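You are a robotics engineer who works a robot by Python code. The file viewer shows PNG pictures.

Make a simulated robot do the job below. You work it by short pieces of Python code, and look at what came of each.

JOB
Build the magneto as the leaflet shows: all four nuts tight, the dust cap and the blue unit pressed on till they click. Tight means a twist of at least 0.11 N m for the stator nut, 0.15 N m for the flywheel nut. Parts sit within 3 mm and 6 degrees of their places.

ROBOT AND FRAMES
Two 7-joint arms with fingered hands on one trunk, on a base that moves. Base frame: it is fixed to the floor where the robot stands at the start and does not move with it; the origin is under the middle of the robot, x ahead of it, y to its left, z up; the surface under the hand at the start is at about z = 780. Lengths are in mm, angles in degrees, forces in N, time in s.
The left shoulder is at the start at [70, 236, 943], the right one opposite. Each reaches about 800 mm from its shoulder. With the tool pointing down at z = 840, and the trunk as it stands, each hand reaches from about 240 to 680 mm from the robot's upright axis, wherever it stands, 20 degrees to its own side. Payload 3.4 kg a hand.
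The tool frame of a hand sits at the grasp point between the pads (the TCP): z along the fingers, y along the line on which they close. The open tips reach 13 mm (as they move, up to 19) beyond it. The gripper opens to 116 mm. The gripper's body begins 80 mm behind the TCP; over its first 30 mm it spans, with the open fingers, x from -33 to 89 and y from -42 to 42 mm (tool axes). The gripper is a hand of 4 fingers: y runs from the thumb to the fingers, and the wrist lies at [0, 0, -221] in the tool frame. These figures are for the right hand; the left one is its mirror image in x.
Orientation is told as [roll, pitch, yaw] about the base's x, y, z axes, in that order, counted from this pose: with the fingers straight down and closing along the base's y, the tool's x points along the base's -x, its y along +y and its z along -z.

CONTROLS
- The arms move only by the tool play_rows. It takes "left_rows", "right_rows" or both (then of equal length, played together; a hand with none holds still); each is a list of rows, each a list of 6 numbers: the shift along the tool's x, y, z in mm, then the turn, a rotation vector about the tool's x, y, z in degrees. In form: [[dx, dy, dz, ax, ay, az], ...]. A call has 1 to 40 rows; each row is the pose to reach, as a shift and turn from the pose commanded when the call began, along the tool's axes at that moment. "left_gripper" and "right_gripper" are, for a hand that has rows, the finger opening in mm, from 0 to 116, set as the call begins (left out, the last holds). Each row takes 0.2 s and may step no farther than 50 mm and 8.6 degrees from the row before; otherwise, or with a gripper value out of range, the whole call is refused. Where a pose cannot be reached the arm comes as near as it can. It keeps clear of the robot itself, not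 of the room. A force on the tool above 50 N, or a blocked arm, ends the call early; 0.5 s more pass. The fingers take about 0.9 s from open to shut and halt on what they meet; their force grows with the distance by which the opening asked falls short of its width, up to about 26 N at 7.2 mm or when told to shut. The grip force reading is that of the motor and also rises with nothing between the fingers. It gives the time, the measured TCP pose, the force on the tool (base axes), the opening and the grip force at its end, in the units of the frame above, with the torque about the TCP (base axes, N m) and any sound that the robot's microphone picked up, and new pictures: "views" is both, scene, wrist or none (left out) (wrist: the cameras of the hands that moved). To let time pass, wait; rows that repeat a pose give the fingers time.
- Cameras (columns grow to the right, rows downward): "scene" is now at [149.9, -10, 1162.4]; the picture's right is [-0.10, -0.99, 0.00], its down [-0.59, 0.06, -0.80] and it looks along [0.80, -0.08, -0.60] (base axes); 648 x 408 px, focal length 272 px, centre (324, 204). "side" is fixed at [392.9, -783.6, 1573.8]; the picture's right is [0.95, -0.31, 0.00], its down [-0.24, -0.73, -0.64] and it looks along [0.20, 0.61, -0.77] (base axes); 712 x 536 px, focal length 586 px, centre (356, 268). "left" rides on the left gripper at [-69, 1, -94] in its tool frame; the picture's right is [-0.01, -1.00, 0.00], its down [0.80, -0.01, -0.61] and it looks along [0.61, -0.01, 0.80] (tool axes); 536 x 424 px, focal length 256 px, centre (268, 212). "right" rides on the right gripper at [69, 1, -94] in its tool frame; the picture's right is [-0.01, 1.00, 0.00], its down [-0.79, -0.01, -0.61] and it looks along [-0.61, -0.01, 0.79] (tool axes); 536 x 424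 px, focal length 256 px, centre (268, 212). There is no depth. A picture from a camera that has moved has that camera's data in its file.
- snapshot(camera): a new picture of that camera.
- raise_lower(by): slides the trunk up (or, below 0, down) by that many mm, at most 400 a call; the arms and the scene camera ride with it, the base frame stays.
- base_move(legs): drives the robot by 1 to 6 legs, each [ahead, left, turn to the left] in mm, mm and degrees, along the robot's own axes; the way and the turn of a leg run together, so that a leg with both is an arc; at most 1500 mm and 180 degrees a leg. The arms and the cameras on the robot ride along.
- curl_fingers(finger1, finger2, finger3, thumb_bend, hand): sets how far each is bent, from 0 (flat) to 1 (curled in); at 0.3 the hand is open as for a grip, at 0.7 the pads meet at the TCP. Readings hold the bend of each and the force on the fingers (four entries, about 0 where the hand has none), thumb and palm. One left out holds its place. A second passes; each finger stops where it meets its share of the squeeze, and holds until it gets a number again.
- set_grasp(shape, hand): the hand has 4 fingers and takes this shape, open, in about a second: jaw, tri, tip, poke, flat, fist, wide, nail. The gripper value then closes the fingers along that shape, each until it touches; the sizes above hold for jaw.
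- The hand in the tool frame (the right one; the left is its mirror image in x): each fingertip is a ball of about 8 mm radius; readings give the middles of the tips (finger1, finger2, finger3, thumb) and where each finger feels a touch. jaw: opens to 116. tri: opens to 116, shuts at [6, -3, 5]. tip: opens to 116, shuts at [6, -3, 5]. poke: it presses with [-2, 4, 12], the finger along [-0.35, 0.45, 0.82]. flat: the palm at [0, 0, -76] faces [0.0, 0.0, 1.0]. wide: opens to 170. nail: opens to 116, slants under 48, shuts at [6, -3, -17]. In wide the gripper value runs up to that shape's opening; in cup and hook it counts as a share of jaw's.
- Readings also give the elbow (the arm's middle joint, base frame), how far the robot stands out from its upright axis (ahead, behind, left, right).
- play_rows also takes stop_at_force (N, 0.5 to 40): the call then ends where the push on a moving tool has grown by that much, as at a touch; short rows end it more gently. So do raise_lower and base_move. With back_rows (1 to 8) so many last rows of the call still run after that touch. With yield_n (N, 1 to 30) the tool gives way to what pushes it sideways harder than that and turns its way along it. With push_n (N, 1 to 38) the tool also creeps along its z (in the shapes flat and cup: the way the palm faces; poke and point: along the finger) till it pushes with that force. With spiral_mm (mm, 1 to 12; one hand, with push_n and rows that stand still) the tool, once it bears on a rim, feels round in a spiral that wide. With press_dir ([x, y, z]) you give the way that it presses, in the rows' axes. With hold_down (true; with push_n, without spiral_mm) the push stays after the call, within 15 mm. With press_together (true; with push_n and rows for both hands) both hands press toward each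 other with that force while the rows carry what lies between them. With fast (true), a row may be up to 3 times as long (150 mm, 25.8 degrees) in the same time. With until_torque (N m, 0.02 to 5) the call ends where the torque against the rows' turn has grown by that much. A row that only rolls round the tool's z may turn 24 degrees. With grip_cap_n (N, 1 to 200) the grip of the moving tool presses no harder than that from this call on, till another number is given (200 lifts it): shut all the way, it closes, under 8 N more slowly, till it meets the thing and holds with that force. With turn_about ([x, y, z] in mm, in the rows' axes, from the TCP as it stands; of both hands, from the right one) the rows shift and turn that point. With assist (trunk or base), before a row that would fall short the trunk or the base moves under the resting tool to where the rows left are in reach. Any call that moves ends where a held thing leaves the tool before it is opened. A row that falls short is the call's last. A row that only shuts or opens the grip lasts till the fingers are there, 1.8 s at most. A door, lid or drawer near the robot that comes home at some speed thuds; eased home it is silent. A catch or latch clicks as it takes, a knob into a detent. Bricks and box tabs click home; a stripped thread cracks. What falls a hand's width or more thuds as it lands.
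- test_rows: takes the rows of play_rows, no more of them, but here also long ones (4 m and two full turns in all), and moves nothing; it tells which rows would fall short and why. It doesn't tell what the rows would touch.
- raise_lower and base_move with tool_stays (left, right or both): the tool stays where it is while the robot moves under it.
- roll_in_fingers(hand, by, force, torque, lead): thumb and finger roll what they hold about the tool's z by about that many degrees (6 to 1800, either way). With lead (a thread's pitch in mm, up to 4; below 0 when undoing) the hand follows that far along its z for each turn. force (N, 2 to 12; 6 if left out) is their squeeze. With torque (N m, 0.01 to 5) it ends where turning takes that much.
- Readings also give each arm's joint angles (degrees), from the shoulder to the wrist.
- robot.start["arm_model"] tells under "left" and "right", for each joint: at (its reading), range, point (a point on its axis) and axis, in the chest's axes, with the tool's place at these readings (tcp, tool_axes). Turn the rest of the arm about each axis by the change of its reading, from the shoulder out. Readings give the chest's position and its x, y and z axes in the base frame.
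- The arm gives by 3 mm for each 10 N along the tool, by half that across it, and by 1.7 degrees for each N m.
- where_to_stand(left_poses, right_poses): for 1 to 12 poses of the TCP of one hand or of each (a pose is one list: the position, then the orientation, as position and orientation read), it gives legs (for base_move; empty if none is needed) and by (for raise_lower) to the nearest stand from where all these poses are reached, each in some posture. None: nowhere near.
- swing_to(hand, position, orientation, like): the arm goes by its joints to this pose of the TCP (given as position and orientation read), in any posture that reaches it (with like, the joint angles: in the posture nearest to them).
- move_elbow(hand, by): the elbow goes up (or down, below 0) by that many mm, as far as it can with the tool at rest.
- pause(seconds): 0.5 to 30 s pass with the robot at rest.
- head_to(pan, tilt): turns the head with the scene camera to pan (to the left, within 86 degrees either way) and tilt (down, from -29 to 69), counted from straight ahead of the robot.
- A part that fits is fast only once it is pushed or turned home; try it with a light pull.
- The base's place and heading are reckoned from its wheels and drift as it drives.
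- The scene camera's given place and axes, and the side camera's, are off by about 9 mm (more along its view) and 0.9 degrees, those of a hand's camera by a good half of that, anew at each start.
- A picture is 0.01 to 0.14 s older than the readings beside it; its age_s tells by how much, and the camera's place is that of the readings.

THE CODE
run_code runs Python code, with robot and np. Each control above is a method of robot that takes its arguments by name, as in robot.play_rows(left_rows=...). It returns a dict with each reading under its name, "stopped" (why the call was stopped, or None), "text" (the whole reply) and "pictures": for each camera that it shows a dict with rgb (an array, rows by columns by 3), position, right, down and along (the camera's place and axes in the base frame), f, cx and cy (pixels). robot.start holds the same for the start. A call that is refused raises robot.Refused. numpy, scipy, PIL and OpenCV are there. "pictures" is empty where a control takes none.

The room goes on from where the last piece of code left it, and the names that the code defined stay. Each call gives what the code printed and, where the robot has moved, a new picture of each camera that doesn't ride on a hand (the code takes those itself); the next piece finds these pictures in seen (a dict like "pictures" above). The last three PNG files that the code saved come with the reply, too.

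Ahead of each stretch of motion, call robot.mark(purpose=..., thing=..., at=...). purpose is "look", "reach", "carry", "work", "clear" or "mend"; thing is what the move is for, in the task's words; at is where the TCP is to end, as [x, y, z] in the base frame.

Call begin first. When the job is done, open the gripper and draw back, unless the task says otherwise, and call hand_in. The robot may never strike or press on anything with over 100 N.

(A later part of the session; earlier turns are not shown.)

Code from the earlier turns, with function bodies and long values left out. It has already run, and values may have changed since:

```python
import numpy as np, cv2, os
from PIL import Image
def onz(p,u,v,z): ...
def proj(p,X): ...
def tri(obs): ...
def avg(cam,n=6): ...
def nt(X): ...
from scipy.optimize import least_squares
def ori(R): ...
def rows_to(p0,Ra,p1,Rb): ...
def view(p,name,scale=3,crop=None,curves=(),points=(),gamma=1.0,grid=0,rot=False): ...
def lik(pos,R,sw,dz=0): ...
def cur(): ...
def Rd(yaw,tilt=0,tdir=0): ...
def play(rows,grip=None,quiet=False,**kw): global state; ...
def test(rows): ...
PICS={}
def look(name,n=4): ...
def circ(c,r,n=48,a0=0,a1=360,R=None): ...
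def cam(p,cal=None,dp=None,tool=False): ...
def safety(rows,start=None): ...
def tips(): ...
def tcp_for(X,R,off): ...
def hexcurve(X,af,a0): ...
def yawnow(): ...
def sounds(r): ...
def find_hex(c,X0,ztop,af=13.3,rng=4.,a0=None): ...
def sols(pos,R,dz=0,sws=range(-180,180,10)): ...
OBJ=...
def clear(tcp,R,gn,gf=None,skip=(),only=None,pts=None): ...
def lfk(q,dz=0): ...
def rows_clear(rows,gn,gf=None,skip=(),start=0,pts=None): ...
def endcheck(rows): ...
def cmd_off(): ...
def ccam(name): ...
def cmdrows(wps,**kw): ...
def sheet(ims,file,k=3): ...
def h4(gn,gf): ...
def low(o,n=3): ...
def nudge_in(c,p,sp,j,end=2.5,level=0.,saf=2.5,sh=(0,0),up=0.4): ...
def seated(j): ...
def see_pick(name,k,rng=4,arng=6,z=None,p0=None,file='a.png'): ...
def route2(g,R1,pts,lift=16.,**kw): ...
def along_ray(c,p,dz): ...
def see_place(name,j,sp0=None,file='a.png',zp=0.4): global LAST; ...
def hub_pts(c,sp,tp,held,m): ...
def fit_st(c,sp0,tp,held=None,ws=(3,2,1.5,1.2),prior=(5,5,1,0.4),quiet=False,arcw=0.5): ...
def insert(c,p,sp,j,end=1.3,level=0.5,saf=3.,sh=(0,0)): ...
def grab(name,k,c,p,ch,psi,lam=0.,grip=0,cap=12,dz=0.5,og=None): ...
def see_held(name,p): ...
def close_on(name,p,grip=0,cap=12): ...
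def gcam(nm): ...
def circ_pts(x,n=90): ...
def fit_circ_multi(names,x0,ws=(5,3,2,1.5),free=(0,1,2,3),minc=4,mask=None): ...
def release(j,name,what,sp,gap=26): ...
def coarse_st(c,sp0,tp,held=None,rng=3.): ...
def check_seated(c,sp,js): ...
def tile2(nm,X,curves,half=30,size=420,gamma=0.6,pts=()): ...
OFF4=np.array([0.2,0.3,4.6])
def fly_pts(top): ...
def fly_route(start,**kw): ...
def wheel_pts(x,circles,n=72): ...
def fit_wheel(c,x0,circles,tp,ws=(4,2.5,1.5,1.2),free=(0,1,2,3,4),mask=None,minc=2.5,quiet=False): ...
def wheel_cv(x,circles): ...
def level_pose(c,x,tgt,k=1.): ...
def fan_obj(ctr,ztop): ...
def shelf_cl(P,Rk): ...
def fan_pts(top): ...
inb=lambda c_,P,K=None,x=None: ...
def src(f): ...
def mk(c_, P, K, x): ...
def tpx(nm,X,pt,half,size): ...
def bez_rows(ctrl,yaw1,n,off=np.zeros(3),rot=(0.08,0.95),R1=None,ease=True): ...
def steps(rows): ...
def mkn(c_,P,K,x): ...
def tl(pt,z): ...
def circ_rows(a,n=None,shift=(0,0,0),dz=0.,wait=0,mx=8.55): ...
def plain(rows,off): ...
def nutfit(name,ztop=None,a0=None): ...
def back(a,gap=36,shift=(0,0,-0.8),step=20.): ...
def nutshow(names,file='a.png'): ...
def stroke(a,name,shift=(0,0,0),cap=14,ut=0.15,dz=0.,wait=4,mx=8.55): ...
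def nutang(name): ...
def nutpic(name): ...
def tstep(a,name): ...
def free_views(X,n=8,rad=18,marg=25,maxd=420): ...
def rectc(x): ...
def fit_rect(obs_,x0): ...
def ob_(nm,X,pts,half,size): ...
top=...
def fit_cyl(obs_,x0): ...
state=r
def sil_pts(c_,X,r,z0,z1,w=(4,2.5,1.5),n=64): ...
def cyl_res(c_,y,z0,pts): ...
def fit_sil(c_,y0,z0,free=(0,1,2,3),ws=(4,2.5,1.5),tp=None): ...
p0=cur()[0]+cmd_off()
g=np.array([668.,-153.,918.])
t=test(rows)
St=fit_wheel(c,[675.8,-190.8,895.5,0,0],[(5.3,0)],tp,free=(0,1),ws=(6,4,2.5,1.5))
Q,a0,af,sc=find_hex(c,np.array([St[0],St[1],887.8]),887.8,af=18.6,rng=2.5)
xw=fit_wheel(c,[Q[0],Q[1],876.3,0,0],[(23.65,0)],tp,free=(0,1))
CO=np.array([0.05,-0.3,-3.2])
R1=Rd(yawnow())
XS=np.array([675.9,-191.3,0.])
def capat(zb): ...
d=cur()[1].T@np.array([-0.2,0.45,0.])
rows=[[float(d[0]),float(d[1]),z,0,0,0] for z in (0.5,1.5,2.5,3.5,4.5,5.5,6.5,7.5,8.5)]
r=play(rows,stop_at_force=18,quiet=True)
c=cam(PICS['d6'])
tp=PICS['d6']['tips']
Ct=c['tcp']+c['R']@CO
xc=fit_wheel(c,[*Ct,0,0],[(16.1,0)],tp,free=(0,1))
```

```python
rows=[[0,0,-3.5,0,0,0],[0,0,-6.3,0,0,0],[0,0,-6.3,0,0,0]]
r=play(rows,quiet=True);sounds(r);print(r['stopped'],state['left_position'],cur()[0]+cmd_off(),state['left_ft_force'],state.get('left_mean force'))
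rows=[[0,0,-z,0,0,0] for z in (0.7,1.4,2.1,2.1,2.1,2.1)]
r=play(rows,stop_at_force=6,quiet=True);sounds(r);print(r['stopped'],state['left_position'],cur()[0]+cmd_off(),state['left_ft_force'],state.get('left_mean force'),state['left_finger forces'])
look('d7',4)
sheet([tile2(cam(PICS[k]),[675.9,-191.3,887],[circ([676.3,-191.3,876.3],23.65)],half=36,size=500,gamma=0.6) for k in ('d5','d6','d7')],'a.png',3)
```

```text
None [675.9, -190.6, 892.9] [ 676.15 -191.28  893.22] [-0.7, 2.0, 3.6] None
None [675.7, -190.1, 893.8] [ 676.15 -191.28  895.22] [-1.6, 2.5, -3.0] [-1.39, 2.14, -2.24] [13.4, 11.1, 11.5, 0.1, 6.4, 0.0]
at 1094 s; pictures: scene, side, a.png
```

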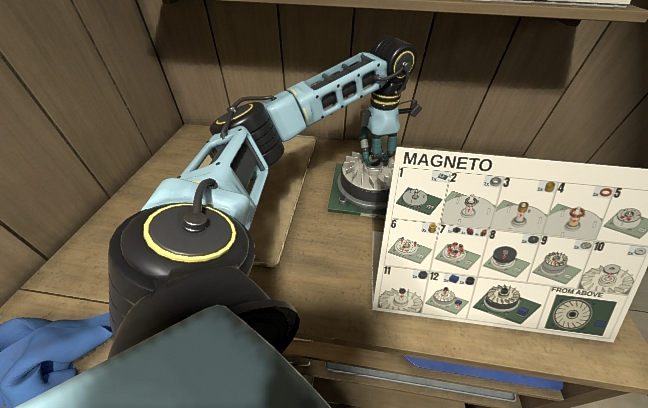

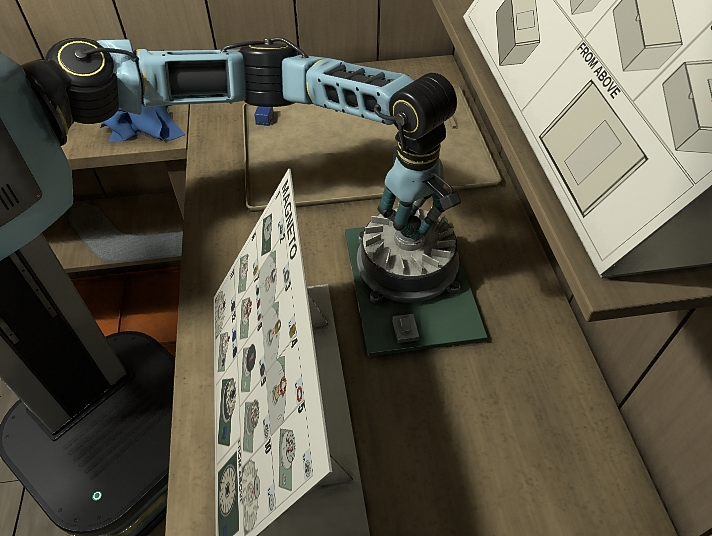

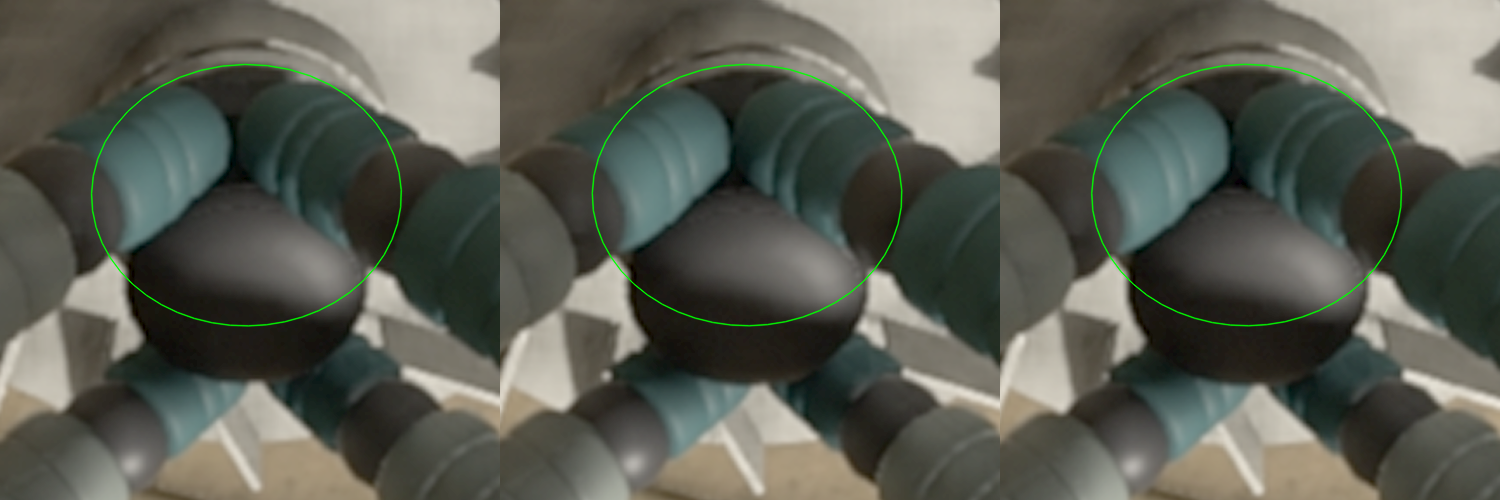

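```python
d=cur()[1].T@np.array([-0.3,0.45,0.45])
r=play([[*map(float,d),0,0,0]]*4,quiet=True);sounds(r);print(r['stopped'],state['left_position'],cur()[0]+cmd_off(),state['left_ft_force'],state.get('left_mean force'),state['left_finger forces'])
if state['left_mean force'][2]<-2:
    robot.mark(purpose='clear',thing='dust cap',at=[675.8,-190.8,915.])
    r=play([[0,0,1.4,0,0,0]]*5,grip=38,quiet=True);sounds(r);print(r['stopped'],cur()[0]+cmd_off(),state.get('left_mean force'),state['left_finger forces'],tips().tolist())
look('d8',5);c=ccam('d8');y=fit_sil(c,[675.9,-191.3,896,16.1],876.3,free=(0,1,2))
sheet([tile2(c,[675.9,-191.3,887],[],half=36,size=600,gamma=0.6),tile2(c,[675.9,-191.3,887],[circ(y[:3],16.1),circ([*y[:2],876.3],16.1),circ([676.3,-191.3,876.3],23.65)],half=36,size=600,gamma=0.6)],'a.png',2)
```

```text
None [675.8, -190.0, 893.9] [ 675.9  -190.27  895.22] [-1.5, -0.1, -3.2] [-1.16, -0.3, -3.02] [13.2, 9.7, 11.1, 0.1, 6.7, 0.0]
None [ 675.6  -190.19  894.15] [-0.32, -0.17, -0.43] [0.0, 0.0, 0.0, 0.0, 0.0, 0.0] [[-19.1, 27.1, 4.4], [18.3, 27.5, 4.1], [19.8, -27.7, 5.0], [-19.1, -27.3, 5.1]]
sil [ 675.06 -189.63  897.29   16.1 ] 44 0.2
at 1096 s; pictures: scene, side, a.png
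```

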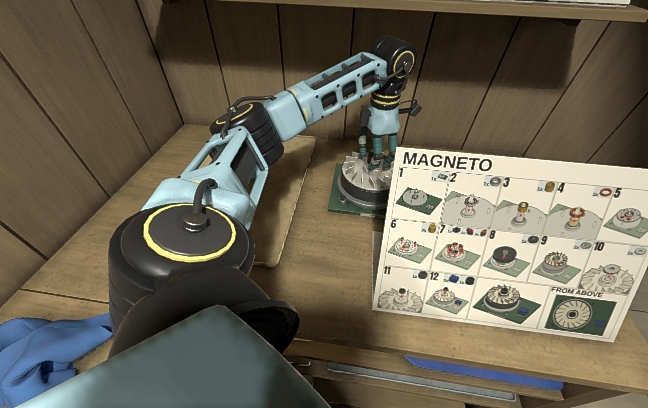

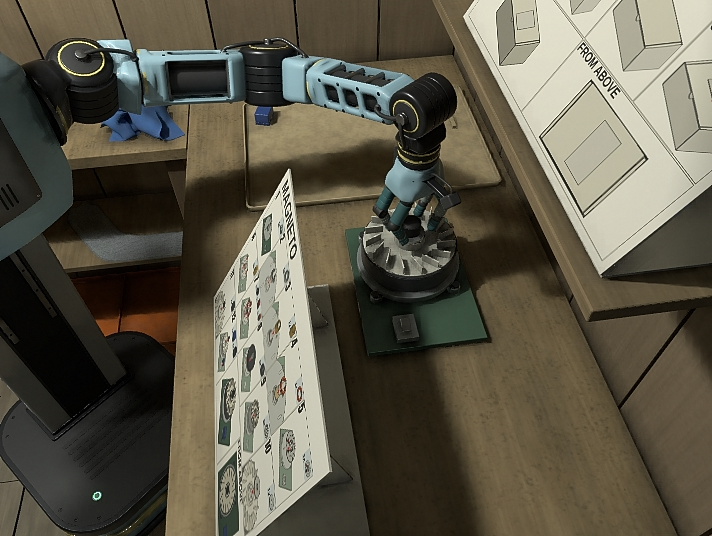

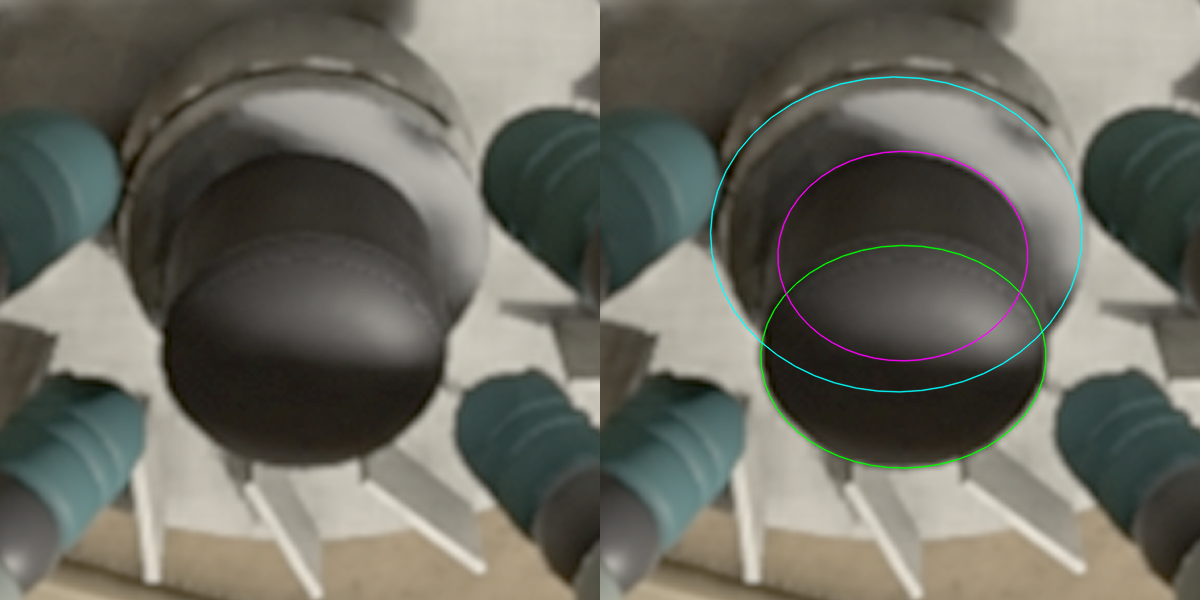

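```python
sc_=avg('scene',4);sd_=avg('side',4)
for nm,a,b in (('top left',(397.5,146.5),(290,170)),('bottom left',(372,309),(216,288))):
    X_,res=tri([(sc_,*a),(sd_,*b)]);print(nm,X_.round(0),nt(X_).round(0),res.round(1))
print('top right by side', nt(onz(sd_,331,473,1047)).round(0))
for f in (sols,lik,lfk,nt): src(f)
c1=gcam('d1');Image.fromarray(view(c1,None,6,crop=(330,100,480,230),gamma=0.6,grid=10)).save('a.png')
```

```text
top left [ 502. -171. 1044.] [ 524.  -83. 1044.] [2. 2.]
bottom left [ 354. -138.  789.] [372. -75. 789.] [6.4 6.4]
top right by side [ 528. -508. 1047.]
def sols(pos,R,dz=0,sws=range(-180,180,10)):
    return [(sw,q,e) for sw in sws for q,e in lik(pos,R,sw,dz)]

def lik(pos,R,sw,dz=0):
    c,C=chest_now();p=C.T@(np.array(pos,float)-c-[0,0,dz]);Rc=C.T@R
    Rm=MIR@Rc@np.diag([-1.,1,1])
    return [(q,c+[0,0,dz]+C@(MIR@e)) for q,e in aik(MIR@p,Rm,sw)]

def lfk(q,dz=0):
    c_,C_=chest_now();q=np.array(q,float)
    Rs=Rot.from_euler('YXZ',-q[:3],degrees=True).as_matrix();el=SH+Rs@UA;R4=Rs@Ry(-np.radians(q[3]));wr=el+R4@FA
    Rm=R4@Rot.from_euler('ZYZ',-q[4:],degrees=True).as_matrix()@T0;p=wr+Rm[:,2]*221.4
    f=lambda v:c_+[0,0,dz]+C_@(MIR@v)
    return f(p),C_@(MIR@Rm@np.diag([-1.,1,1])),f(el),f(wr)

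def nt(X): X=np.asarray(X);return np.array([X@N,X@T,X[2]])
at 1096 s; pictures: a.png
```

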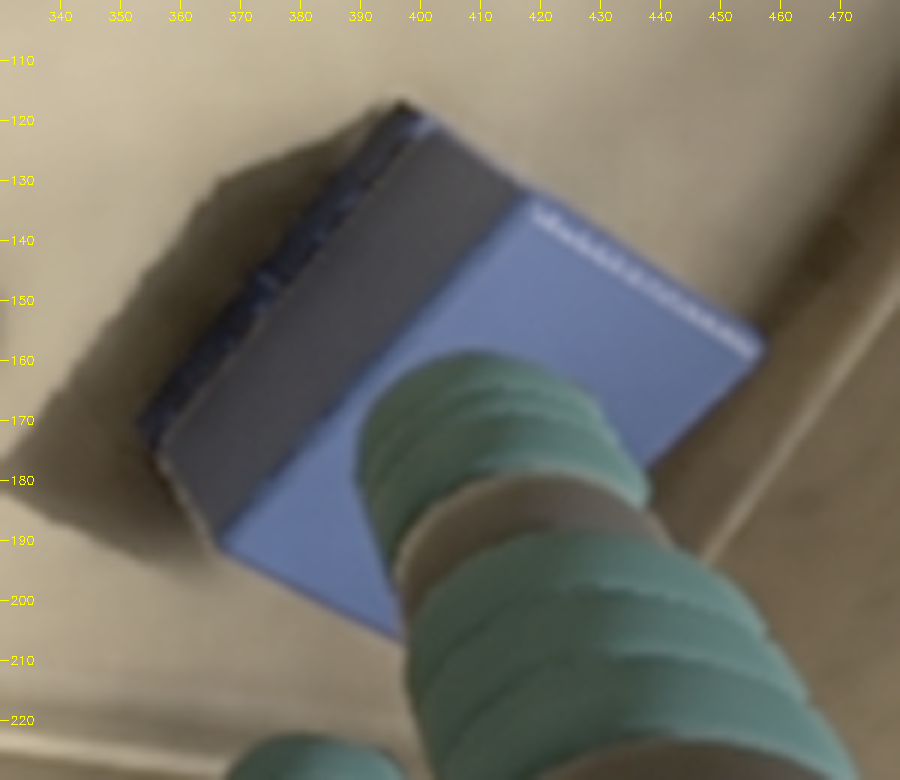

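```python
def seg_d(a,b,c_,d):
    s=np.linspace(0,1,60)[:,None];P_=a+(b-a)*s;Q_=c_+(d-c_)*np.linspace(0,1,120)[:,None];return np.linalg.norm(P_[:,None]-Q_[None],axis=2).min()
LA=np.array([502,-171,1046.]);LB=LA-425*np.array([0.172,0.985,0])
def armclr(el,wr):
    sh=np.array([247,59,1092.]);return round(min(seg_d(el,wr,LA,LB),seg_d(sh,el,LA,LB)))
print('now',state['left_elbow'],armclr(np.array(state['left_elbow']),cur()[0]+[0,0,221]))
for yaw in (80.6,-99.4):
    for z in (826,):
        print('yaw',yaw,'z',z)
        for sw,q,e in sols([624,-317.8,z],Rd(yaw)):
            print('  ',sw,np.round(q).tolist(),e.round(0).tolist(),armclr(e,np.array([624,-317.8,z+221.])))
print('blue pick')
for yaw in (62,-118):
    print('yaw',yaw)
    for sw,q,e in sols([533,303,806],Rd(yaw),sws=range(-180,180,15)): print('  ',sw,np.round(q).tolist(),e.round(0).tolist())
c1=gcam('d1')
ob=[(c1,330+u/6,100+v/6) for u,v in ((525,190),(767,345),(218,545))];tb=top+ob+ob
BT=fit_rect(tb,[532,303,811,62,38,29])
print([onz(c1,330+u/6,100+v/6,z).round(1) for (u,v),z in (((525,190),811),((767,345),811),((218,545),811),((403,100),784),((135,425),784))])
```

```text
now [518.7, 64.8, 1043.3] 144
yaw 80.6 z 826
   -140 [109.0, -6.0, 139.0, 57.0, 45.0, 66.0, 17.0] [378.0, -172.0, 1153.0] 55
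   -130 [105.0, -10.0, 130.0, 57.0, 55.0, 69.0, 14.0] [368.0, -181.0, 1139.0] 47
   -120 [101.0, -12.0, 121.0, 57.0, 64.0, 73.0, 12.0] [359.0, -188.0, 1124.0] 39
   -110 [96.0, -15.0, 111.0, 57.0, 74.0, 77.0, 10.0] [352.0, -193.0, 1106.0] 30
   -100 [92.0, -16.0, 101.0, 57.0, 83.0, 82.0, 9.0] [348.0, -195.0, 1087.0] 21
   -90 [86.0, -16.0, 91.0, 57.0, 92.0, 86.0, 9.0] [345.0, -195.0, 1068.0] 11
   -80 [81.0, -16.0, 81.0, 57.0, 101.0, 91.0, 9.0] [346.0, -193.0, 1049.0] 2
   -70 [76.0, -15.0, 71.0, 57.0, 110.0, 95.0, 11.0] [348.0, -189.0, 1030.0] 7
   -60 [72.0, -13.0, 61.0, 57.0, 119.0, 99.0, 12.0] [353.0, -182.0, 1013.0] 16
   -50 [67.0, -10.0, 51.0, 57.0, 128.0, 103.0, 15.0] [360.0, -173.0, 997.0] 24
   -40 [64.0, -7.0, 42.0, 57.0, 138.0, 106.0, 18.0] [369.0, -163.0, 983.0] 32
   -30 [61.0, -3.0, 33.0, 57.0, 148.0, 109.0, 22.0] [380.0, -151.0, 972.0] 38
   -20 [58.0, 2.0, 25.0, 57.0, 159.0, 111.0, 26.0] [392.0, -138.0, 964.0] 44
   20 [56.0, 21.0, -10.0, 57.0, -159.0, 111.0, 45.0] [446.0, -85.0, 964.0] 52
   30 [57.0, 26.0, -19.0, 57.0, -148.0, 109.0, 50.0] [459.0, -73.0, 972.0] 50
   40 [59.0, 30.0, -29.0, 57.0, -138.0, 106.0, 53.0] [471.0, -62.0, 983.0] 48
   50 [63.0, 34.0, -39.0, 57.0, -128.0, 103.0, 57.0] [481.0, -53.0, 997.0] 48
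   60 [67.0, 38.0, -51.0, 57.0, -119.0, 99.0, 59.0] [490.0, -46.0, 1012.0] 49
   70 [72.0, 41.0, -63.0, 57.0, -110.0, 95.0, 61.0] [497.0, -41.0, 1030.0] 50
   80 [78.0, 43.0, -75.0, 57.0, -101.0, 91.0, 62.0] [501.0, -39.0, 1049.0] 53
   90 [85.0, 43.0, -89.0, 57.0, -92.0, 86.0, 63.0] [503.0, -38.0, 1068.0] 55
   100 [92.0, 43.0, -102.0, 57.0, -83.0, 82.0, 62.0] [503.0, -41.0, 1087.0] 59
   110 [98.0, 41.0, -115.0, 57.0, -74.0, 77.0, 61.0] [500.0, -45.0, 1106.0] 62
   120 [104.0, 39.0, -127.0, 57.0, -64.0, 73.0, 60.0] [496.0, -52.0, 1123.0] 66
   130 [108.0, 35.0, -139.0, 57.0, -55.0, 69.0, 57.0] [488.0, -61.0, 1139.0] 70
yaw -99.4 z 826
   -140 [109.0, -6.0, 139.0, 57.0, 45.0, 66.0, -163.0] [378.0, -172.0, 1153.0] 55
   -130 [105.0, -10.0, 130.0, 57.0, 55.0, 69.0, -166.0] [368.0, -181.0, 1139.0] 47
   -120 [101.0, -12.0, 121.0, 57.0, 64.0, 73.0, -168.0] [359.0, -188.0, 1124.0] 39
   -110 [96.0, -15.0, 111.0, 57.0, 74.0, 77.0, -170.0] [352.0, -193.0, 1106.0] 30
   -100 [92.0, -16.0, 101.0, 57.0, 83.0, 82.0, -171.0] [348.0, -195.0, 1087.0] 21
   -90 [86.0, -16.0, 91.0, 57.0, 92.0, 86.0, -171.0] [345.0, -195.0, 1068.0] 11
   -80 [81.0, -16.0, 81.0, 57.0, 101.0, 91.0, -171.0] [346.0, -193.0, 1049.0] 2
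   -70 [76.0, -15.0, 71.0, 57.0, 110.0, 95.0, -169.0] [348.0, -189.0, 1030.0] 7
   -60 [72.0, -13.0, 61.0, 57.0, 119.0, 99.0, -168.0] [353.0, -182.0, 1013.0] 16
   -50 [67.0, -10.0, 51.0, 57.0, 128.0, 103.0, -165.0] [360.0, -173.0, 997.0] 24
   -40 [64.0, -7.0, 42.0, 57.0, 138.0, 106.0, -162.0] [369.0, -163.0, 983.0] 32
   -30 [61.0, -3.0, 33.0, 57.0, 148.0, 109.0, -158.0] [380.0, -151.0, 972.0] 38
   -20 [58.0, 2.0, 25.0, 57.0, 159.0, 111.0, -154.0] [392.0, -138.0, 964.0] 44
   20 [56.0, 21.0, -10.0, 57.0, -159.0, 111.0, -135.0] [446.0, -85.0, 964.0] 52
   30 [57.0, 26.0, -19.0, 57.0, -148.0, 109.0, -130.0] [459.0, -73.0, 972.0] 50
   40 [59.0, 30.0, -29.0, 57.0, -138.0, 106.0, -127.0] [471.0, -62.0, 983.0] 48
   50 [63.0, 34.0, -39.0, 57.0, -128.0, 103.0, -123.0] [481.0, -53.0, 997.0] 48
   60 [67.0, 38.0, -51.0, 57.0, -119.0, 99.0, -121.0] [490.0, -46.0, 1012.0] 49
   70 [72.0, 41.0, -63.0, 57.0, -110.0, 95.0, -119.0] [497.0, -41.0, 1030.0] 50
   80 [78.0, 43.0, -75.0, 57.0, -101.0, 91.0, -118.0] [501.0, -39.0, 1049.0] 53
   90 [85.0, 43.0, -89.0, 57.0, -92.0, 86.0, -117.0] [503.0, -38.0, 1068.0] 55
   100 [92.0, 43.0, -102.0, 57.0, -83.0, 82.0, -118.0] [503.0, -41.0, 1087.0] 59
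   110 [98.0, 41.0, -115.0, 57.0, -74.0, 77.0, -119.0] [500.0, -45.0, 1106.0] 62
   120 [104.0, 39.0, -127.0, 57.0, -64.0, 73.0, -120.0] [496.0, -52.0, 1123.0] 66
   130 [108.0, 35.0, -139.0, 57.0, -55.0, 69.0, -123.0] [488.0, -61.0, 1139.0] 70
blue pick
yaw 62
   -180 [7.0, 140.0, -102.0, 110.0, 0.0, 30.0, -69.0] [399.0, 189.0, 1277.0]
   -165 [-9.0, 138.0, -98.0, 110.0, 28.0, 33.0, -90.0] [435.0, 145.0, 1269.0]
   -150 [153.0, 43.0, 86.0, 110.0, 50.0, 40.0, -106.0] [466.0, 102.0, 1247.0]
   -150 [-27.0, 137.0, -94.0, 110.0, 50.0, 40.0, -106.0] [466.0, 102.0, 1247.0]
   -135 [136.0, 44.0, 90.0, 110.0, 66.0, 50.0, -114.0] [492.0, 64.0, 1213.0]
   -135 [-44.0, 136.0, -90.0, 110.0, 66.0, 50.0, -114.0] [492.0, 64.0, 1213.0]
   -120 [118.0, 43.0, 94.0, 110.0, 78.0, 61.0, -119.0] [509.0, 33.0, 1168.0]
   -120 [-62.0, 137.0, -86.0, 110.0, 78.0, 61.0, -119.0] [509.0, 33.0, 1168.0]
   -105 [101.0, 42.0, 98.0, 110.0, 88.0, 73.0, -120.0] [516.0, 12.0, 1116.0]
   -90 [84.0, 40.0, 101.0, 110.0, 97.0, 85.0, -120.0] [514.0, 0.0, 1060.0]
   -75 [68.0, 37.0, 104.0, 110.0, 107.0, 96.0, -117.0] [503.0, 0.0, 1004.0]
   -60 [53.0, 34.0, 105.0, 110.0, 117.0, 107.0, -113.0] [482.0, 12.0, 952.0]
   60 [-58.0, 19.0, 87.0, 110.0, -117.0, 107.0, -23.0] [237.0, 301.0, 953.0]
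   150 [39.0, 146.0, -105.0, 110.0, -50.0, 40.0, -31.0] [325.0, 269.0, 1248.0]
   165 [23.0, 143.0, -104.0, 110.0, -28.0, 33.0, -47.0] [362.0, 231.0, 1269.0]
yaw -118
   -180 [7.0, 140.0, -102.0, 110.0, 0.0, 30.0, 111.0] [399.0, 189.0, 1277.0]
   -165 [-9.0, 138.0, -98.0, 110.0, 28.0, 33.0, 90.0] [435.0, 145.0, 1269.0]
   -150 [153.0, 43.0, 86.0, 110.0, 50.0, 40.0, 74.0] [466.0, 102.0, 1247.0]
   -150 [-27.0, 137.0, -94.0, 110.0, 50.0, 40.0, 74.0] [466.0, 102.0, 1247.0]
   -135 [136.0, 44.0, 90.0, 110.0, 66.0, 50.0, 66.0] [492.0, 64.0, 1213.0]
   -135 [-44.0, 136.0, -90.0, 110.0, 66.0, 50.0, 66.0] [492.0, 64.0, 1213.0]
   -120 [118.0, 43.0, 94.0, 110.0, 78.0, 61.0, 61.0] [509.0, 33.0, 1168.0]
   -120 [-62.0, 137.0, -86.0, 110.0, 78.0, 61.0, 61.0] [509.0, 33.0, 1168.0]
   -105 [101.0, 42.0, 98.0, 110.0, 88.0, 73.0, 60.0] [516.0, 12.0, 1116.0]
   -90 [84.0, 40.0, 101.0, 110.0, 97.0, 85.0, 60.0] [514.0, 0.0, 1060.0]
   -75 [68.0, 37.0, 104.0, 110.0, 107.0, 96.0, 63.0] [503.0, 0.0, 1004.0]
   -60 [53.0, 34.0, 105.0, 110.0, 117.0, 107.0, 67.0] [482.0, 12.0, 952.0]
   60 [-58.0, 19.0, 87.0, 110.0, -117.0, 107.0, 157.0] [237.0, 301.0, 953.0]
   150 [39.0, 146.0, -105.0, 110.0, -50.0, 40.0, 149.0] [325.0, 269.0, 1248.0]
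   165 [23.0, 143.0, -104.0, 110.0, -28.0, 33.0, 133.0] [362.0, 231.0, 1269.0]
[533.3 302.1 809.2  62.1  38.9  31.5] 1.44
[array([540., 276., 811.]), array([513.4, 289.9, 811. ]), array([557.5, 310.8, 811. ]), array([538.8, 276.6, 784. ]), array([557.8, 312. , 784. ])]
at 1096 s; pictures: none, as the robot has not moved
```

```python
def armclr2(el,wr,dz=0):
    sh=np.array([247,59,1092.+dz]);return round(min(seg_d(el,wr,LA,LB),seg_d(sh,el,LA,LB)))
for lean,tdir in ((0,0),(10,-99.4),(15,-99.4),(20,-99.4),(10,170.6)):
    R_=Rd(-99.4,lean,tdir);P_=np.array([624,-317.8,826]);wr=P_-R_[:,2]*221.4
    for dz in (0,80):
        print(lean,tdir,dz,nt(wr).round(0),[(sw,armclr2(e,wr,dz),int(q[0]),int(q[1])) for sw,q,e in sols(P_,R_,dz,sws=range(50,150,20))])
print(robot.start['arm_model']['left'] if False else '')
print([(k,v) for k,v in state.items() if 'chest' in k or 'stand' in k or 'base' in k or 'trunk' in k])
```

```text
0 0 0 [ 669. -206. 1047.] [(50, 48, 62, 34), (70, 50, 72, 40), (90, 56, 85, 43), (110, 62, 98, 41), (130, 70, 108, 35)]
0 0 80 [ 669. -206. 1047.] [(50, 30, 56, 31), (70, 45, 64, 37), (90, 60, 75, 39), (110, 73, 86, 38), (130, 84, 96, 33)]
10 -99.4 0 [ 669. -167. 1044.] [(50, 71, 55, 40), (70, 74, 66, 48), (90, 78, 83, 51), (110, 81, 101, 49), (130, 84, 114, 41), (130, 84, -65, 138)]
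10 -99.4 80 [ 669. -167. 1044.] [(50, 55, 48, 37), (70, 67, 58, 44), (90, 78, 72, 48), (110, 87, 88, 46), (130, 93, 100, 40)]
15 -99.4 0 [ 669. -148. 1040.] [(50, 81, 51, 43), (70, 85, 63, 51), (90, 88, 82, 55), (110, 89, 102, 52), (130, 89, 116, 44), (130, 89, -63, 135)]
15 -99.4 80 [ 669. -148. 1040.] [(50, 67, 44, 39), (70, 78, 54, 47), (90, 86, 71, 52), (110, 93, 88, 50), (130, 97, 102, 43)]
20 -99.4 0 [ 669. -130. 1034.] [(50, 91, 46, 45), (70, 95, 59, 54), (90, 97, 80, 59), (110, 97, 104, 56), (130, 95, -61, 132)]
20 -99.4 80 [ 669. -130. 1034.] [(50, 78, 40, 41), (70, 87, 50, 50), (90, 94, 68, 55), (110, 98, 88, 53), (130, 100, 103, 46)]
10 170.6 0 [ 708. -205. 1044.] [(50, 33, 71, 29), (70, 38, 77, 32), (90, 43, 85, 34), (110, 48, 92, 33), (130, 52, 99, 29)]
10 170.6 80 [ 708. -205. 1044.] [(50, 37, 70, 22), (70, 41, 73, 24), (90, 46, 76, 25), (110, 51, 80, 24), (130, 54, 84, 23)]

[('trunk travel left (down, up)', [-593.0, 347.0]), ('stands out', [603.0, 263.0, 544.0, 460.0]), ('chest position', [11.0, -4.6, 1086.3]), ('chest axes', [[0.5215, -0.8532, -0.0025], [0.8532, 0.5215, -0.0008], [0.002, -0.0017, 1.0]])]
at 1096 s; pictures: none, as the robot has not moved
```

```python
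OBJ['shaft'].append(('cyl',np.array([675.9,-191.]),16.3,780,897.5))
OBJ['blue']=[('box',np.array([534.5,300.5]),62.5,(19.7,15.2),783,811)]
XB=np.array([534.5,300.5,799.6]);RB=Rd(62.5,10,242.5);g=tcp_for(XB,RB,OFF4)
for gap in (40,44): print(gap,low(clear(g,RB,gap,gap,pts=h4(gap,gap)),4))
p0=cur()[0]+cmd_off();gh=g+[0,0,30]
rows=bez_rows([p0+[0,0,36],p0+[-6,15,36],[610,40,915],[gh[0]+8,gh[1]-30,880],gh],62.5-yawnow(),20,R1=RB,rot=(0.1,0.97))
print(steps(rows),safety(rows),test(rows),endcheck(rows),rows_clear(rows,42,42,pts=h4(42,42),start=0))
p0,Ra=cur();print([(p0+Ra@np.array(r_[:3])).round(0).tolist() for r_ in rows])
for sw,q,e in sols(gh,RB,sws=range(40,180,15)): print('  ',sw,np.round(q).tolist(),e.round(0).tolist())
```

```text
40 [(1.1, 'floor', 0), (4.5, 'blue', 0), (8.0, 'rim', 1), (370.2, 'shaft', 2)]
44 [(0.9, 'floor', 0), (6.2, 'rim', 1), (6.5, 'blue', 0), (369.9, 'shaft', 2)]
(np.float64(29.8), np.float64(8.0)) (15, 72) left hand would fall short: row 17, 18, 19, 20 (row 17: joint 2 at its end (1 is at the shoulder); short by 26.0 mm and 7.0 degrees; another posture of the arm reaches the last pose; with assist the robot looks for a place from which the rows are in reach) [-0.2  0.2  0.6] (9.2, 'shaft', 3, 0)
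[[676.0, -189.0, 906.0], [670.0, -171.0, 917.0], [662.0, -143.0, 920.0], [654.0, -114.0, 920.0], [646.0, -86.0, 919.0], [637.0, -57.0, 916.0], [629.0, -29.0, 914.0], [621.0, -0.0, 910.0], [613.0, 28.0, 907.0], [605.0, 57.0, 903.0], [597.0, 85.0, 899.0], [589.0, 113.0, 894.0], [581.0, 141.0, 889.0], [573.0, 170.0, 884.0], [565.0, 198.0, 877.0], [557.0, 225.0, 870.0], [549.0, 253.0, 862.0], [542.0, 279.0, 851.0], [537.0, 295.0, 840.0], [536.0, 301.0, 834.0]]
   145 [43.0, 147.0, -104.0, 101.0, -39.0, 55.0, -42.0] [317.0, 280.0, 1237.0]
   160 [29.0, 144.0, -104.0, 101.0, -22.0, 50.0, -54.0] [350.0, 246.0, 1262.0]
   175 [14.0, 141.0, -104.0, 101.0, -2.0, 47.0, -68.0] [386.0, 208.0, 1273.0]
at 1096 s; pictures: scene, side
```

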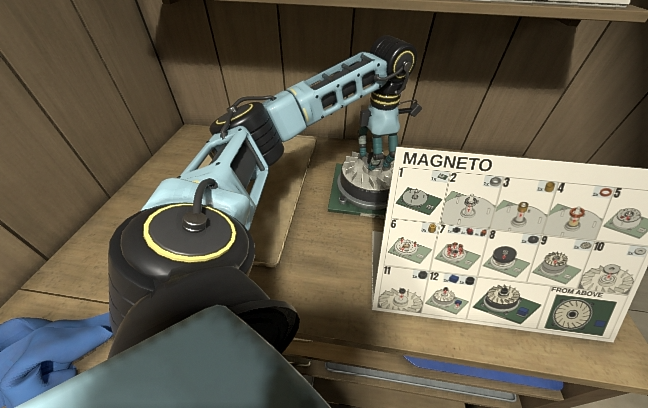

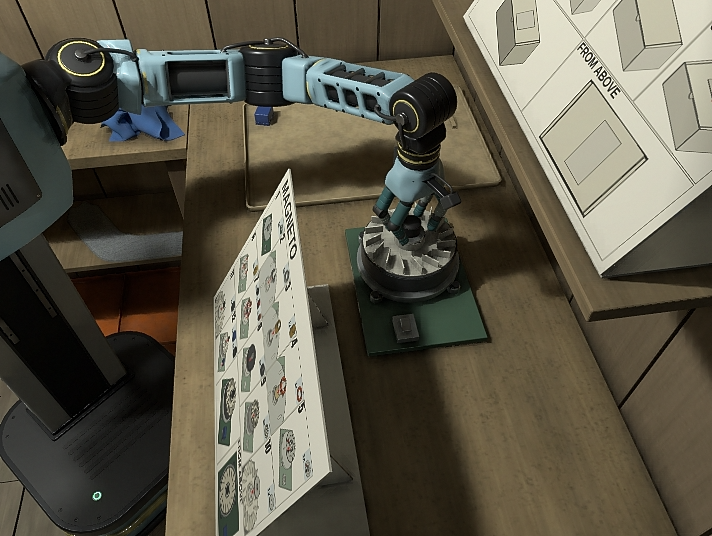

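```python
p0=cur()[0]+cmd_off()
for lean in (10,15):
    RB_=Rd(62.5,lean,242.5);gh=tcp_for(XB,RB_,OFF4)+[0,0,30]
    for nm,ctrl,n in (('direct',[p0+[0,0,36],p0+[-6,15,36],[610,40,915],[gh[0]+8,gh[1]-30,880],gh],20),('outer',[p0+[0,0,36],p0+[-6,15,30],[700,100,900],[640,310,870],gh],24),('inner',[p0+[0,0,36],p0+[-6,15,36],[560,0,930],[500,200,900],gh],22)):
        rows=bez_rows(ctrl,62.5-yawnow(),n,R1=RB_,rot=(0.1,0.97));print(lean,nm,test(rows)[:120])
q0=np.array(state['left_joint angles']);print(q0)
gh=tcp_for(XB,RB,OFF4)+[0,0,32]
for sw in (145,152,160):
    q1=sols(gh,RB,sws=[sw])[0][1];print('sw',sw,np.round(q1))
    for s in np.linspace(0,1,9):
        p_,R_,el,wr=lfk(q0+(q1-q0)*s);print('   ',p_.round(0),ori(R_).round(0),'elbow',el.round(0),'wrist nt',nt(wr).round(0))
```

```text
10 direct left hand would fall short: row 17, 18, 19, 20 (row 17: joint 2 at its end (1 is at the shoulder); short by 26.0 mm and 
10 outer every row is in reach
10 inner left hand would fall short: row 17, 18, 19, 20, 21, 22 (row 17: joint 2, 6 at its end (1 is at the shoulder); short by 1
15 direct every row is in reach
15 outer every row is in reach
15 inner left hand would fall short: row 17, 18, 19, 20, 21, 22 (row 17: joint 2 at its end (1 is at the shoulder); short by 7.0 
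[  65.3   62.5  -47.7   73.8 -106.7  105.4 -102.3]
sw 145 [  43.  147. -103.  101.  -39.   55.  -42.]
    [ 675. -189.  894.] [ -0.  -0. -76.] elbow [ 519.   63. 1043.] wrist nt [ 698.  -69. 1116.]
    [ 683. -131.  863.] [ -2.   2. -65.] elbow [ 516.  110. 1053.] wrist nt [ 706.  -15. 1084.]
    [682. -67. 836.] [ -3.   5. -52.] elbow [ 506.  154. 1070.] wrist nt [ 706.   45. 1056.]
    [671.  -0. 815.] [ -4.   9. -38.] elbow [ 488.  194. 1091.] wrist nt [ 698.  112. 1033.]
    [652.  68. 802.] [ -3.  12. -21.] elbow [ 463.  228. 1117.] wrist nt [ 678.  182. 1018.]
    [627. 133. 798.] [-2. 14. -3.] elbow [ 433.  255. 1146.] wrist nt [ 647.  253. 1013.]
    [598. 194. 803.] [ 0. 14. 18.] elbow [ 398.  272. 1177.] wrist nt [ 604.  319. 1018.]
    [567. 250. 816.] [ 1. 13. 40.] elbow [ 359.  281. 1208.] wrist nt [ 550.  378. 1032.]
    [535. 301. 836.] [ 0. 10. 63.] elbow [ 317.  279. 1238.] wrist nt [ 487.  425. 1054.]
sw 152 [  36.  146. -104.  101.  -31.   53.  -47.]
    [ 675. -189.  894.] [ -0.  -0. -76.] elbow [ 519.   63. 1043.] wrist nt [ 698.  -69. 1116.]
    [ 678. -133.  857.] [ -3.   3. -66.] elbow [ 516.  110. 1052.] wrist nt [ 706.  -17. 1078.]
    [672. -70. 825.] [ -5.   6. -54.] elbow [ 506.  153. 1067.] wrist nt [ 705.   44. 1044.]
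    [657.  -4. 801.] [ -6.  11. -40.] elbow [ 489.  192. 1089.] wrist nt [ 696.  110. 1017.]
    [636.  63. 788.] [ -6.  15. -23.] elbow [ 466.  225. 1116.] wrist nt [ 676.  181. 1001.]
    [612. 128. 785.] [-4. 17. -4.] elbow [ 438.  249. 1148.] wrist nt [644. 253. 996.]
    [585. 189. 793.] [-1. 17. 17.] elbow [ 406.  264. 1182.] wrist nt [ 601.  320. 1004.]
    [560. 246. 810.] [ 1. 15. 40.] elbow [ 370.  269. 1217.] wrist nt [ 548.  379. 1024.]
    [535. 301. 836.] [ 0. 10. 63.] elbow [ 331.  264. 1251.] wrist nt [ 487.  425. 1054.]
sw 160 [  29.  144. -104.  101.  -22.   50.  -54.]
    [ 675. -189.  894.] [ -0.  -0. -76.] elbow [ 519.   63. 1043.] wrist nt [ 698.  -69. 1116.]
    [ 672. -134.  850.] [ -4.   3. -67.] elbow [ 516.  109. 1050.] wrist nt [ 705.  -18. 1070.]
    [660. -72. 813.] [ -8.   8. -56.] elbow [ 506.  153. 1064.] wrist nt [ 704.   42. 1030.]
    [640.  -7. 787.] [-10.  13. -42.] elbow [ 490.  190. 1087.] wrist nt [693. 109. 999.]
    [616.  58. 773.] [-10.  18. -26.] elbow [ 469.  221. 1116.] wrist nt [671. 181. 981.]
    [592. 122. 772.] [-7. 21. -6.] elbow [ 444.  243. 1150.] wrist nt [639. 254. 977.]
    [570. 183. 782.] [-3. 21. 16.] elbow [ 415.  255. 1187.] wrist nt [597. 322. 989.]
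    [552. 242. 804.] [ 1. 17. 40.] elbow [ 383.  255. 1225.] wrist nt [ 545.  381. 1015.]
    [535. 301. 836.] [ 0. 10. 62.] elbow [ 349.  245. 1263.] wrist nt [ 487.  425. 1054.]
at 1096 s; pictures: scene, side
```

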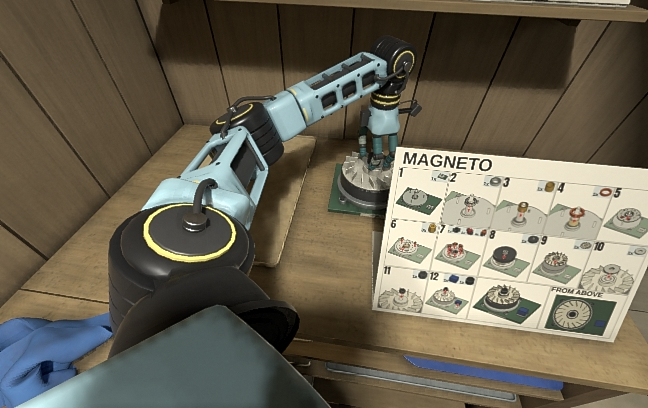

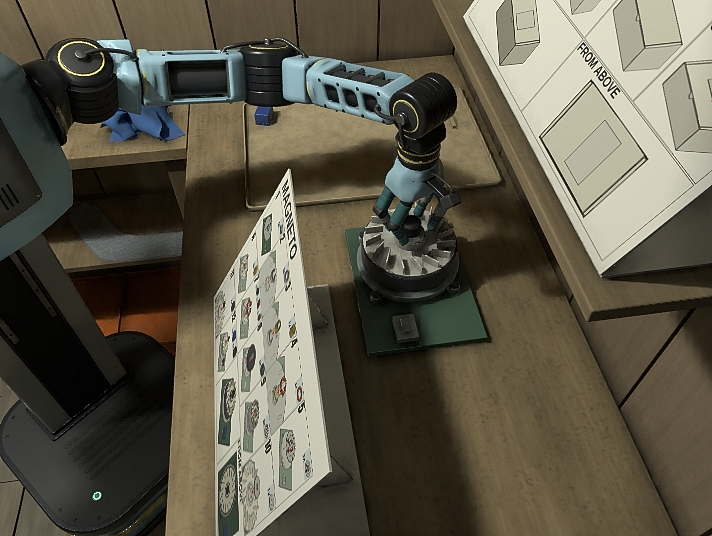

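```python
LEAN=12.
RB=Rd(62.5,LEAN,242.5);g=tcp_for(XB,RB,OFF4);gh=g+[0,0,30]
RS=Rd(80.6,LEAN,260.6);gs=tcp_for([624,-317.8,820.4],RS,OFF4)
pc,Ra=cur()
def abs_rows(wps): return [[float(k) for k in rows_to(pc+cmd_off_,Ra,np.array(p,float),R_)] for p,R_ in wps]
cmd_off_=cmd_off();p0=pc+cmd_off_
for nm,ctrl,n in (('mild',[p0+[0,0,36],p0+[-6,15,30],[660,80,905],[590,290,872],gh],21),('outer',[p0+[0,0,36],p0+[-6,15,30],[700,100,900],[640,310,870],gh],22)):
    rows=bez_rows(ctrl,62.5-yawnow(),n,R1=RB,rot=(0.1,0.97));print(nm,test(rows)[:100],steps(rows),safety(rows),rows_clear(rows,42,42,pts=h4(42,42)))
    tail=abs_rows([(g,RB),(g+[0,0,30],RB),([600,200,870],Rd(66,LEAN,246)),([640,40,905],Rd(72,LEAN,252)),([615,-180,915],Rd(78,LEAN,258)),([620,-290,900],RS),(gs+[0,0,25],RS),(gs,RS)])
    print('    with return:',test(rows+tail)[:260])
print(low(clear(g,RB,42,42,pts=h4(42,42)),4),low(clear(gs,RS,46,46,pts=h4(46,46)),3),gs)
```

```text
mild every row is in reach (np.float64(28.5), np.float64(7.6)) (15, 81) (7.4, 'shaft', 3, 1)
    with return: every row is in reach
outer every row is in reach (np.float64(28.3), np.float64(7.3)) (15, 84) (5.6, 'shaft', 3, 1)
    with return: every row is in reach
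[(0.2, 'floor', 0), (5.5, 'blue', 1), (7.5, 'rim', 1), (371.3, 'shaft', 2)] [(17.3, 'shaft', 3), (18.0, 'fan', 3), (21.5, 'floor', 3)] [ 624.48 -316.71  824.86]
at 1096 s; pictures: scene, side
```

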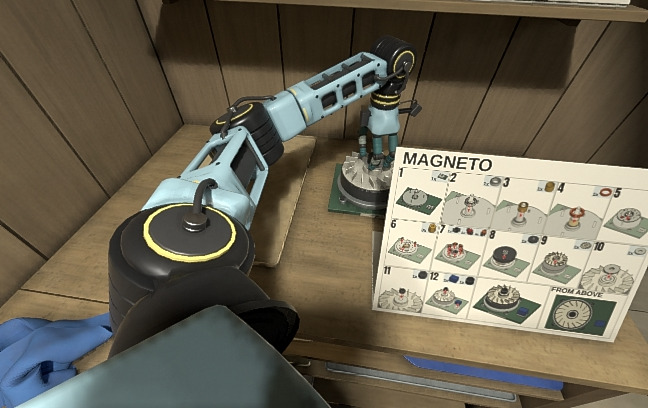

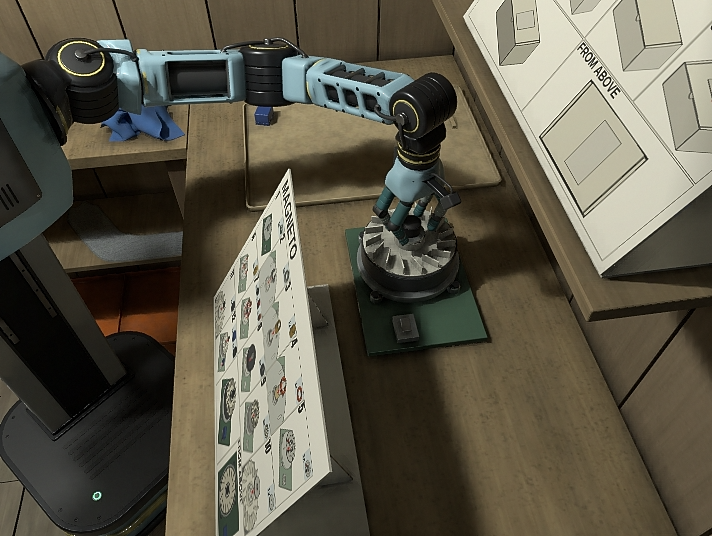

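```python
rows=bez_rows([p0+[0,0,44],p0+[-4,6,34],[660,80,903],[590,290,872],gh],62.5-yawnow(),21,R1=RB,rot=(0.1,0.97))
t=test(rows);print(t,steps(rows),safety(rows),rows_clear(rows,42,42,pts=h4(42,42)))
assert 'every row is in reach' in t and min(safety(rows))>=10
robot.mark(purpose='reach',thing='blue unit',at=[float(k) for k in g.round(1)])
r=play(rows,grip=43);sounds(r)
look('b1',5);c=ccam('b1');print(c['tcp'],gh,ori(c['R']),ori(RB))
B0=np.array([534.5,300.5,811,62.5,39,30]);B1=np.array([534.5,300.5,784,62.5,41,31])
sheet([tile2(c,[534.5,300.5,798],[],half=42,size=700,gamma=0.55),tile2(c,[534.5,300.5,798],[rectc(B0),rectc(B1)],half=42,size=700,gamma=0.55)],'a.png',2)
```

```text
every row is in reach (np.float64(28.8), np.float64(7.6)) (12, 81) (9.5, 'shaft', 3, 0)
stopped: None | clock 1101.4 | position [534.7, 300.8, 834.8] | orientation [0.2, 11.8, 62.3] | ft_force [-0.2, 0.1, -0.6] | moment [-0.01, 0.01, -0.02] | finger_gap 42.6 | grasp_force 0.1 | joint angles [46.9, 146.6, -103.7, 99.0, -41.1, 59.0, -41.3] | elbow [313.3, 288.4, 1228.9]
    left joints allow a turn about the tool's z of : [130.0, -280.0]
[535.56 301.81 834.82] [535.3  301.38 834.06] [ 0.15 11.87 62.31] [ 0.  12.  62.5]
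at 1101 s; pictures: scene, side, a.png
```

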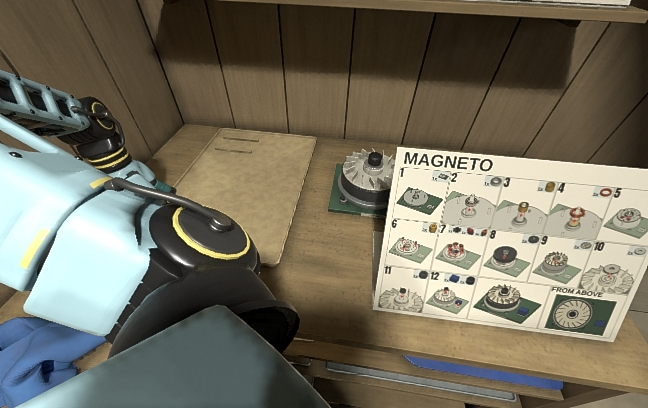

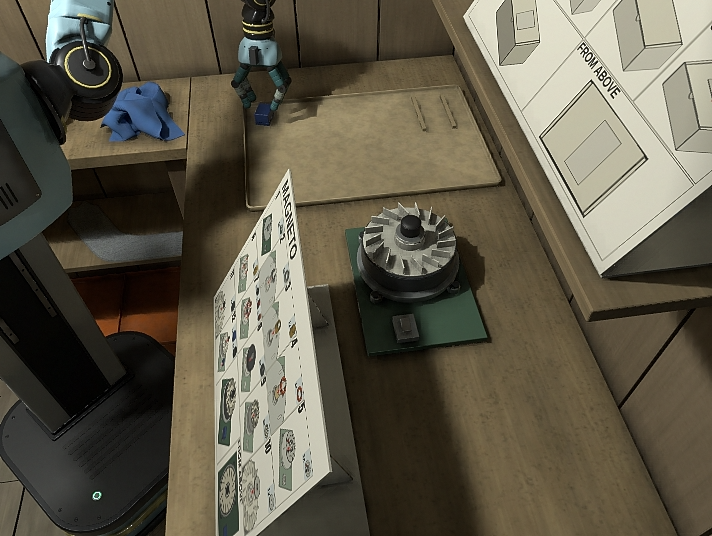

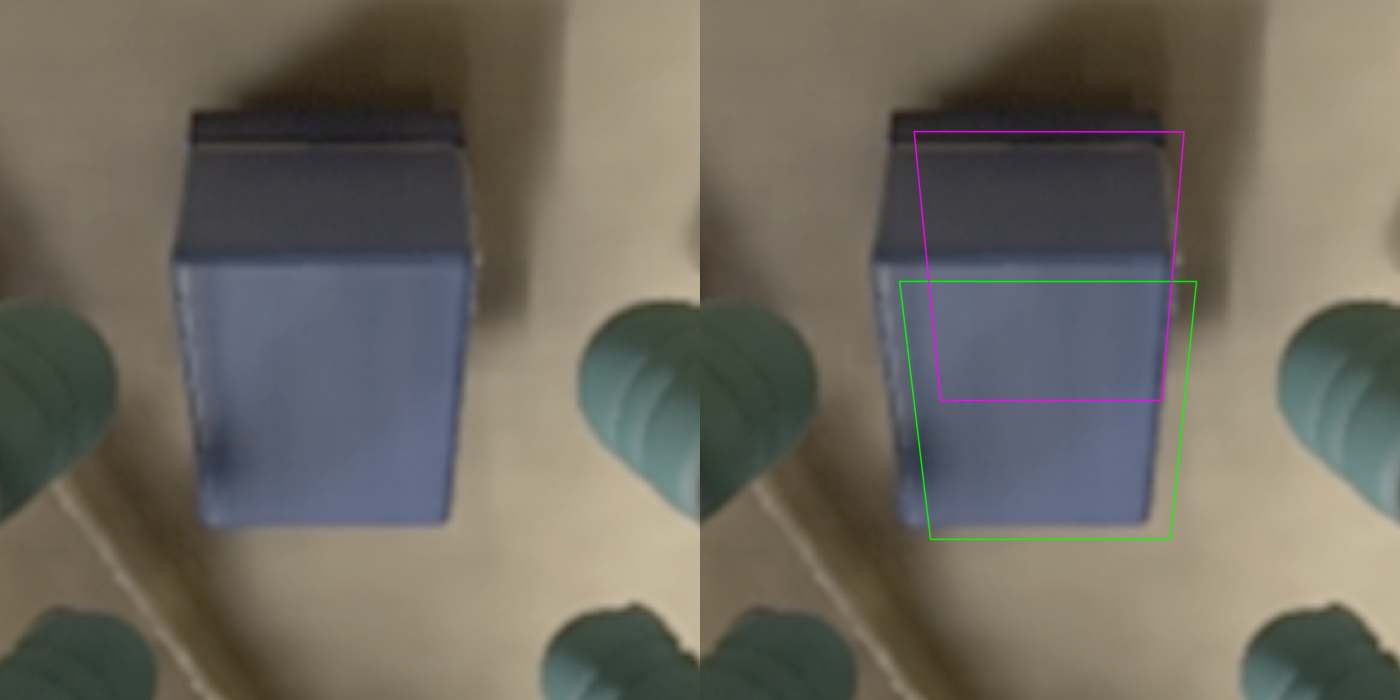

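```python
def boxc(x):  # cx,cy,ztop,yaw,L,W, zbottom
    return np.vstack([rectc(x[:6]),rectc([x[0],x[1],x[6],x[3],x[4]+0.8,x[5]+0.8])])
def fit_box(c_,pts,x0,free):
    x_=np.array(x0,float);free=list(free)
    idx=[np.argmin(np.linalg.norm(proj(c_,boxc(x_))-p,axis=1)) for p in pts]
    def f(v): y=x_.copy();y[free]=v;return (proj(c_,boxc(y)[idx])-pts).ravel()
    so=least_squares(f,x_[free]);x_[free]=so.x;print('box',x_.round(1),idx,np.abs(so.fun).mean().round(2));return x_
Xv=np.array([534.5,300.5,798])
pts=np.array([tpx(c,Xv,p,42,700) for p in ((174,258),(472,258),(450,526),(201,528),(192,113),(459,113))])
BX=fit_box(c,pts,[533.5,303.8,811,62.5,39,30,783.7],(0,1,2,3,4,5))
XB=np.array([BX[0],BX[1],800.0]);RB=Rd(BX[3],LEAN,BX[3]+180);g=tcp_for(XB,RB,OFF4)
OBJ['blue']=[('box',BX[:2].copy(),BX[3],(BX[4]/2,BX[5]/2),783,BX[2])]
rows=cmdrows([(g+[0,0,21],RB,6),(g+[0,0,4],RB,7),(g,RB,3)],ease=False)
t=test(rows);print(t,len(rows),low(clear(g,RB,43,43,pts=h4(43,43)),4))
assert 'every row is in reach' in t
r=play(rows,stop_at_force=3,quiet=True);sounds(r);print(r['stopped'],cur()[0]+cmd_off(),state['left_ft_force'],state['left_finger forces'],state['left_joint angles'])
look('b2',5);c=ccam('b2');bc=boxc(BX)
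sheet([tile2(c,[*BX[:2],798],[],half=42,size=700,gamma=0.55),tile2(c,[*BX[:2],798],[bc[:4],bc[4:]],half=42,size=700,gamma=0.55)],'a.png',2)
```

```text
box [533.2 303.9 811.   62.1  39.5  29.9 783.7] [np.int64(0), np.int64(3), np.int64(2), np.int64(1), np.int64(4), np.int64(7)] 0.35
every row is in reach 6 [(0.6, 'floor', 0), (5.7, 'rim', 1), (6.3, 'blue', 0), (374.6, 'shaft', 2)]
None [534.28 304.08 804.07] [-0.2, -0.2, -0.7] [0.0, 0.1, 0.1, 0.0, 0.0, 0.0] [49.2, 143.5, -107.9, 97.8, -41.8, 55.2, -42.2]
at 1103 s; pictures: scene, side, a.png
```

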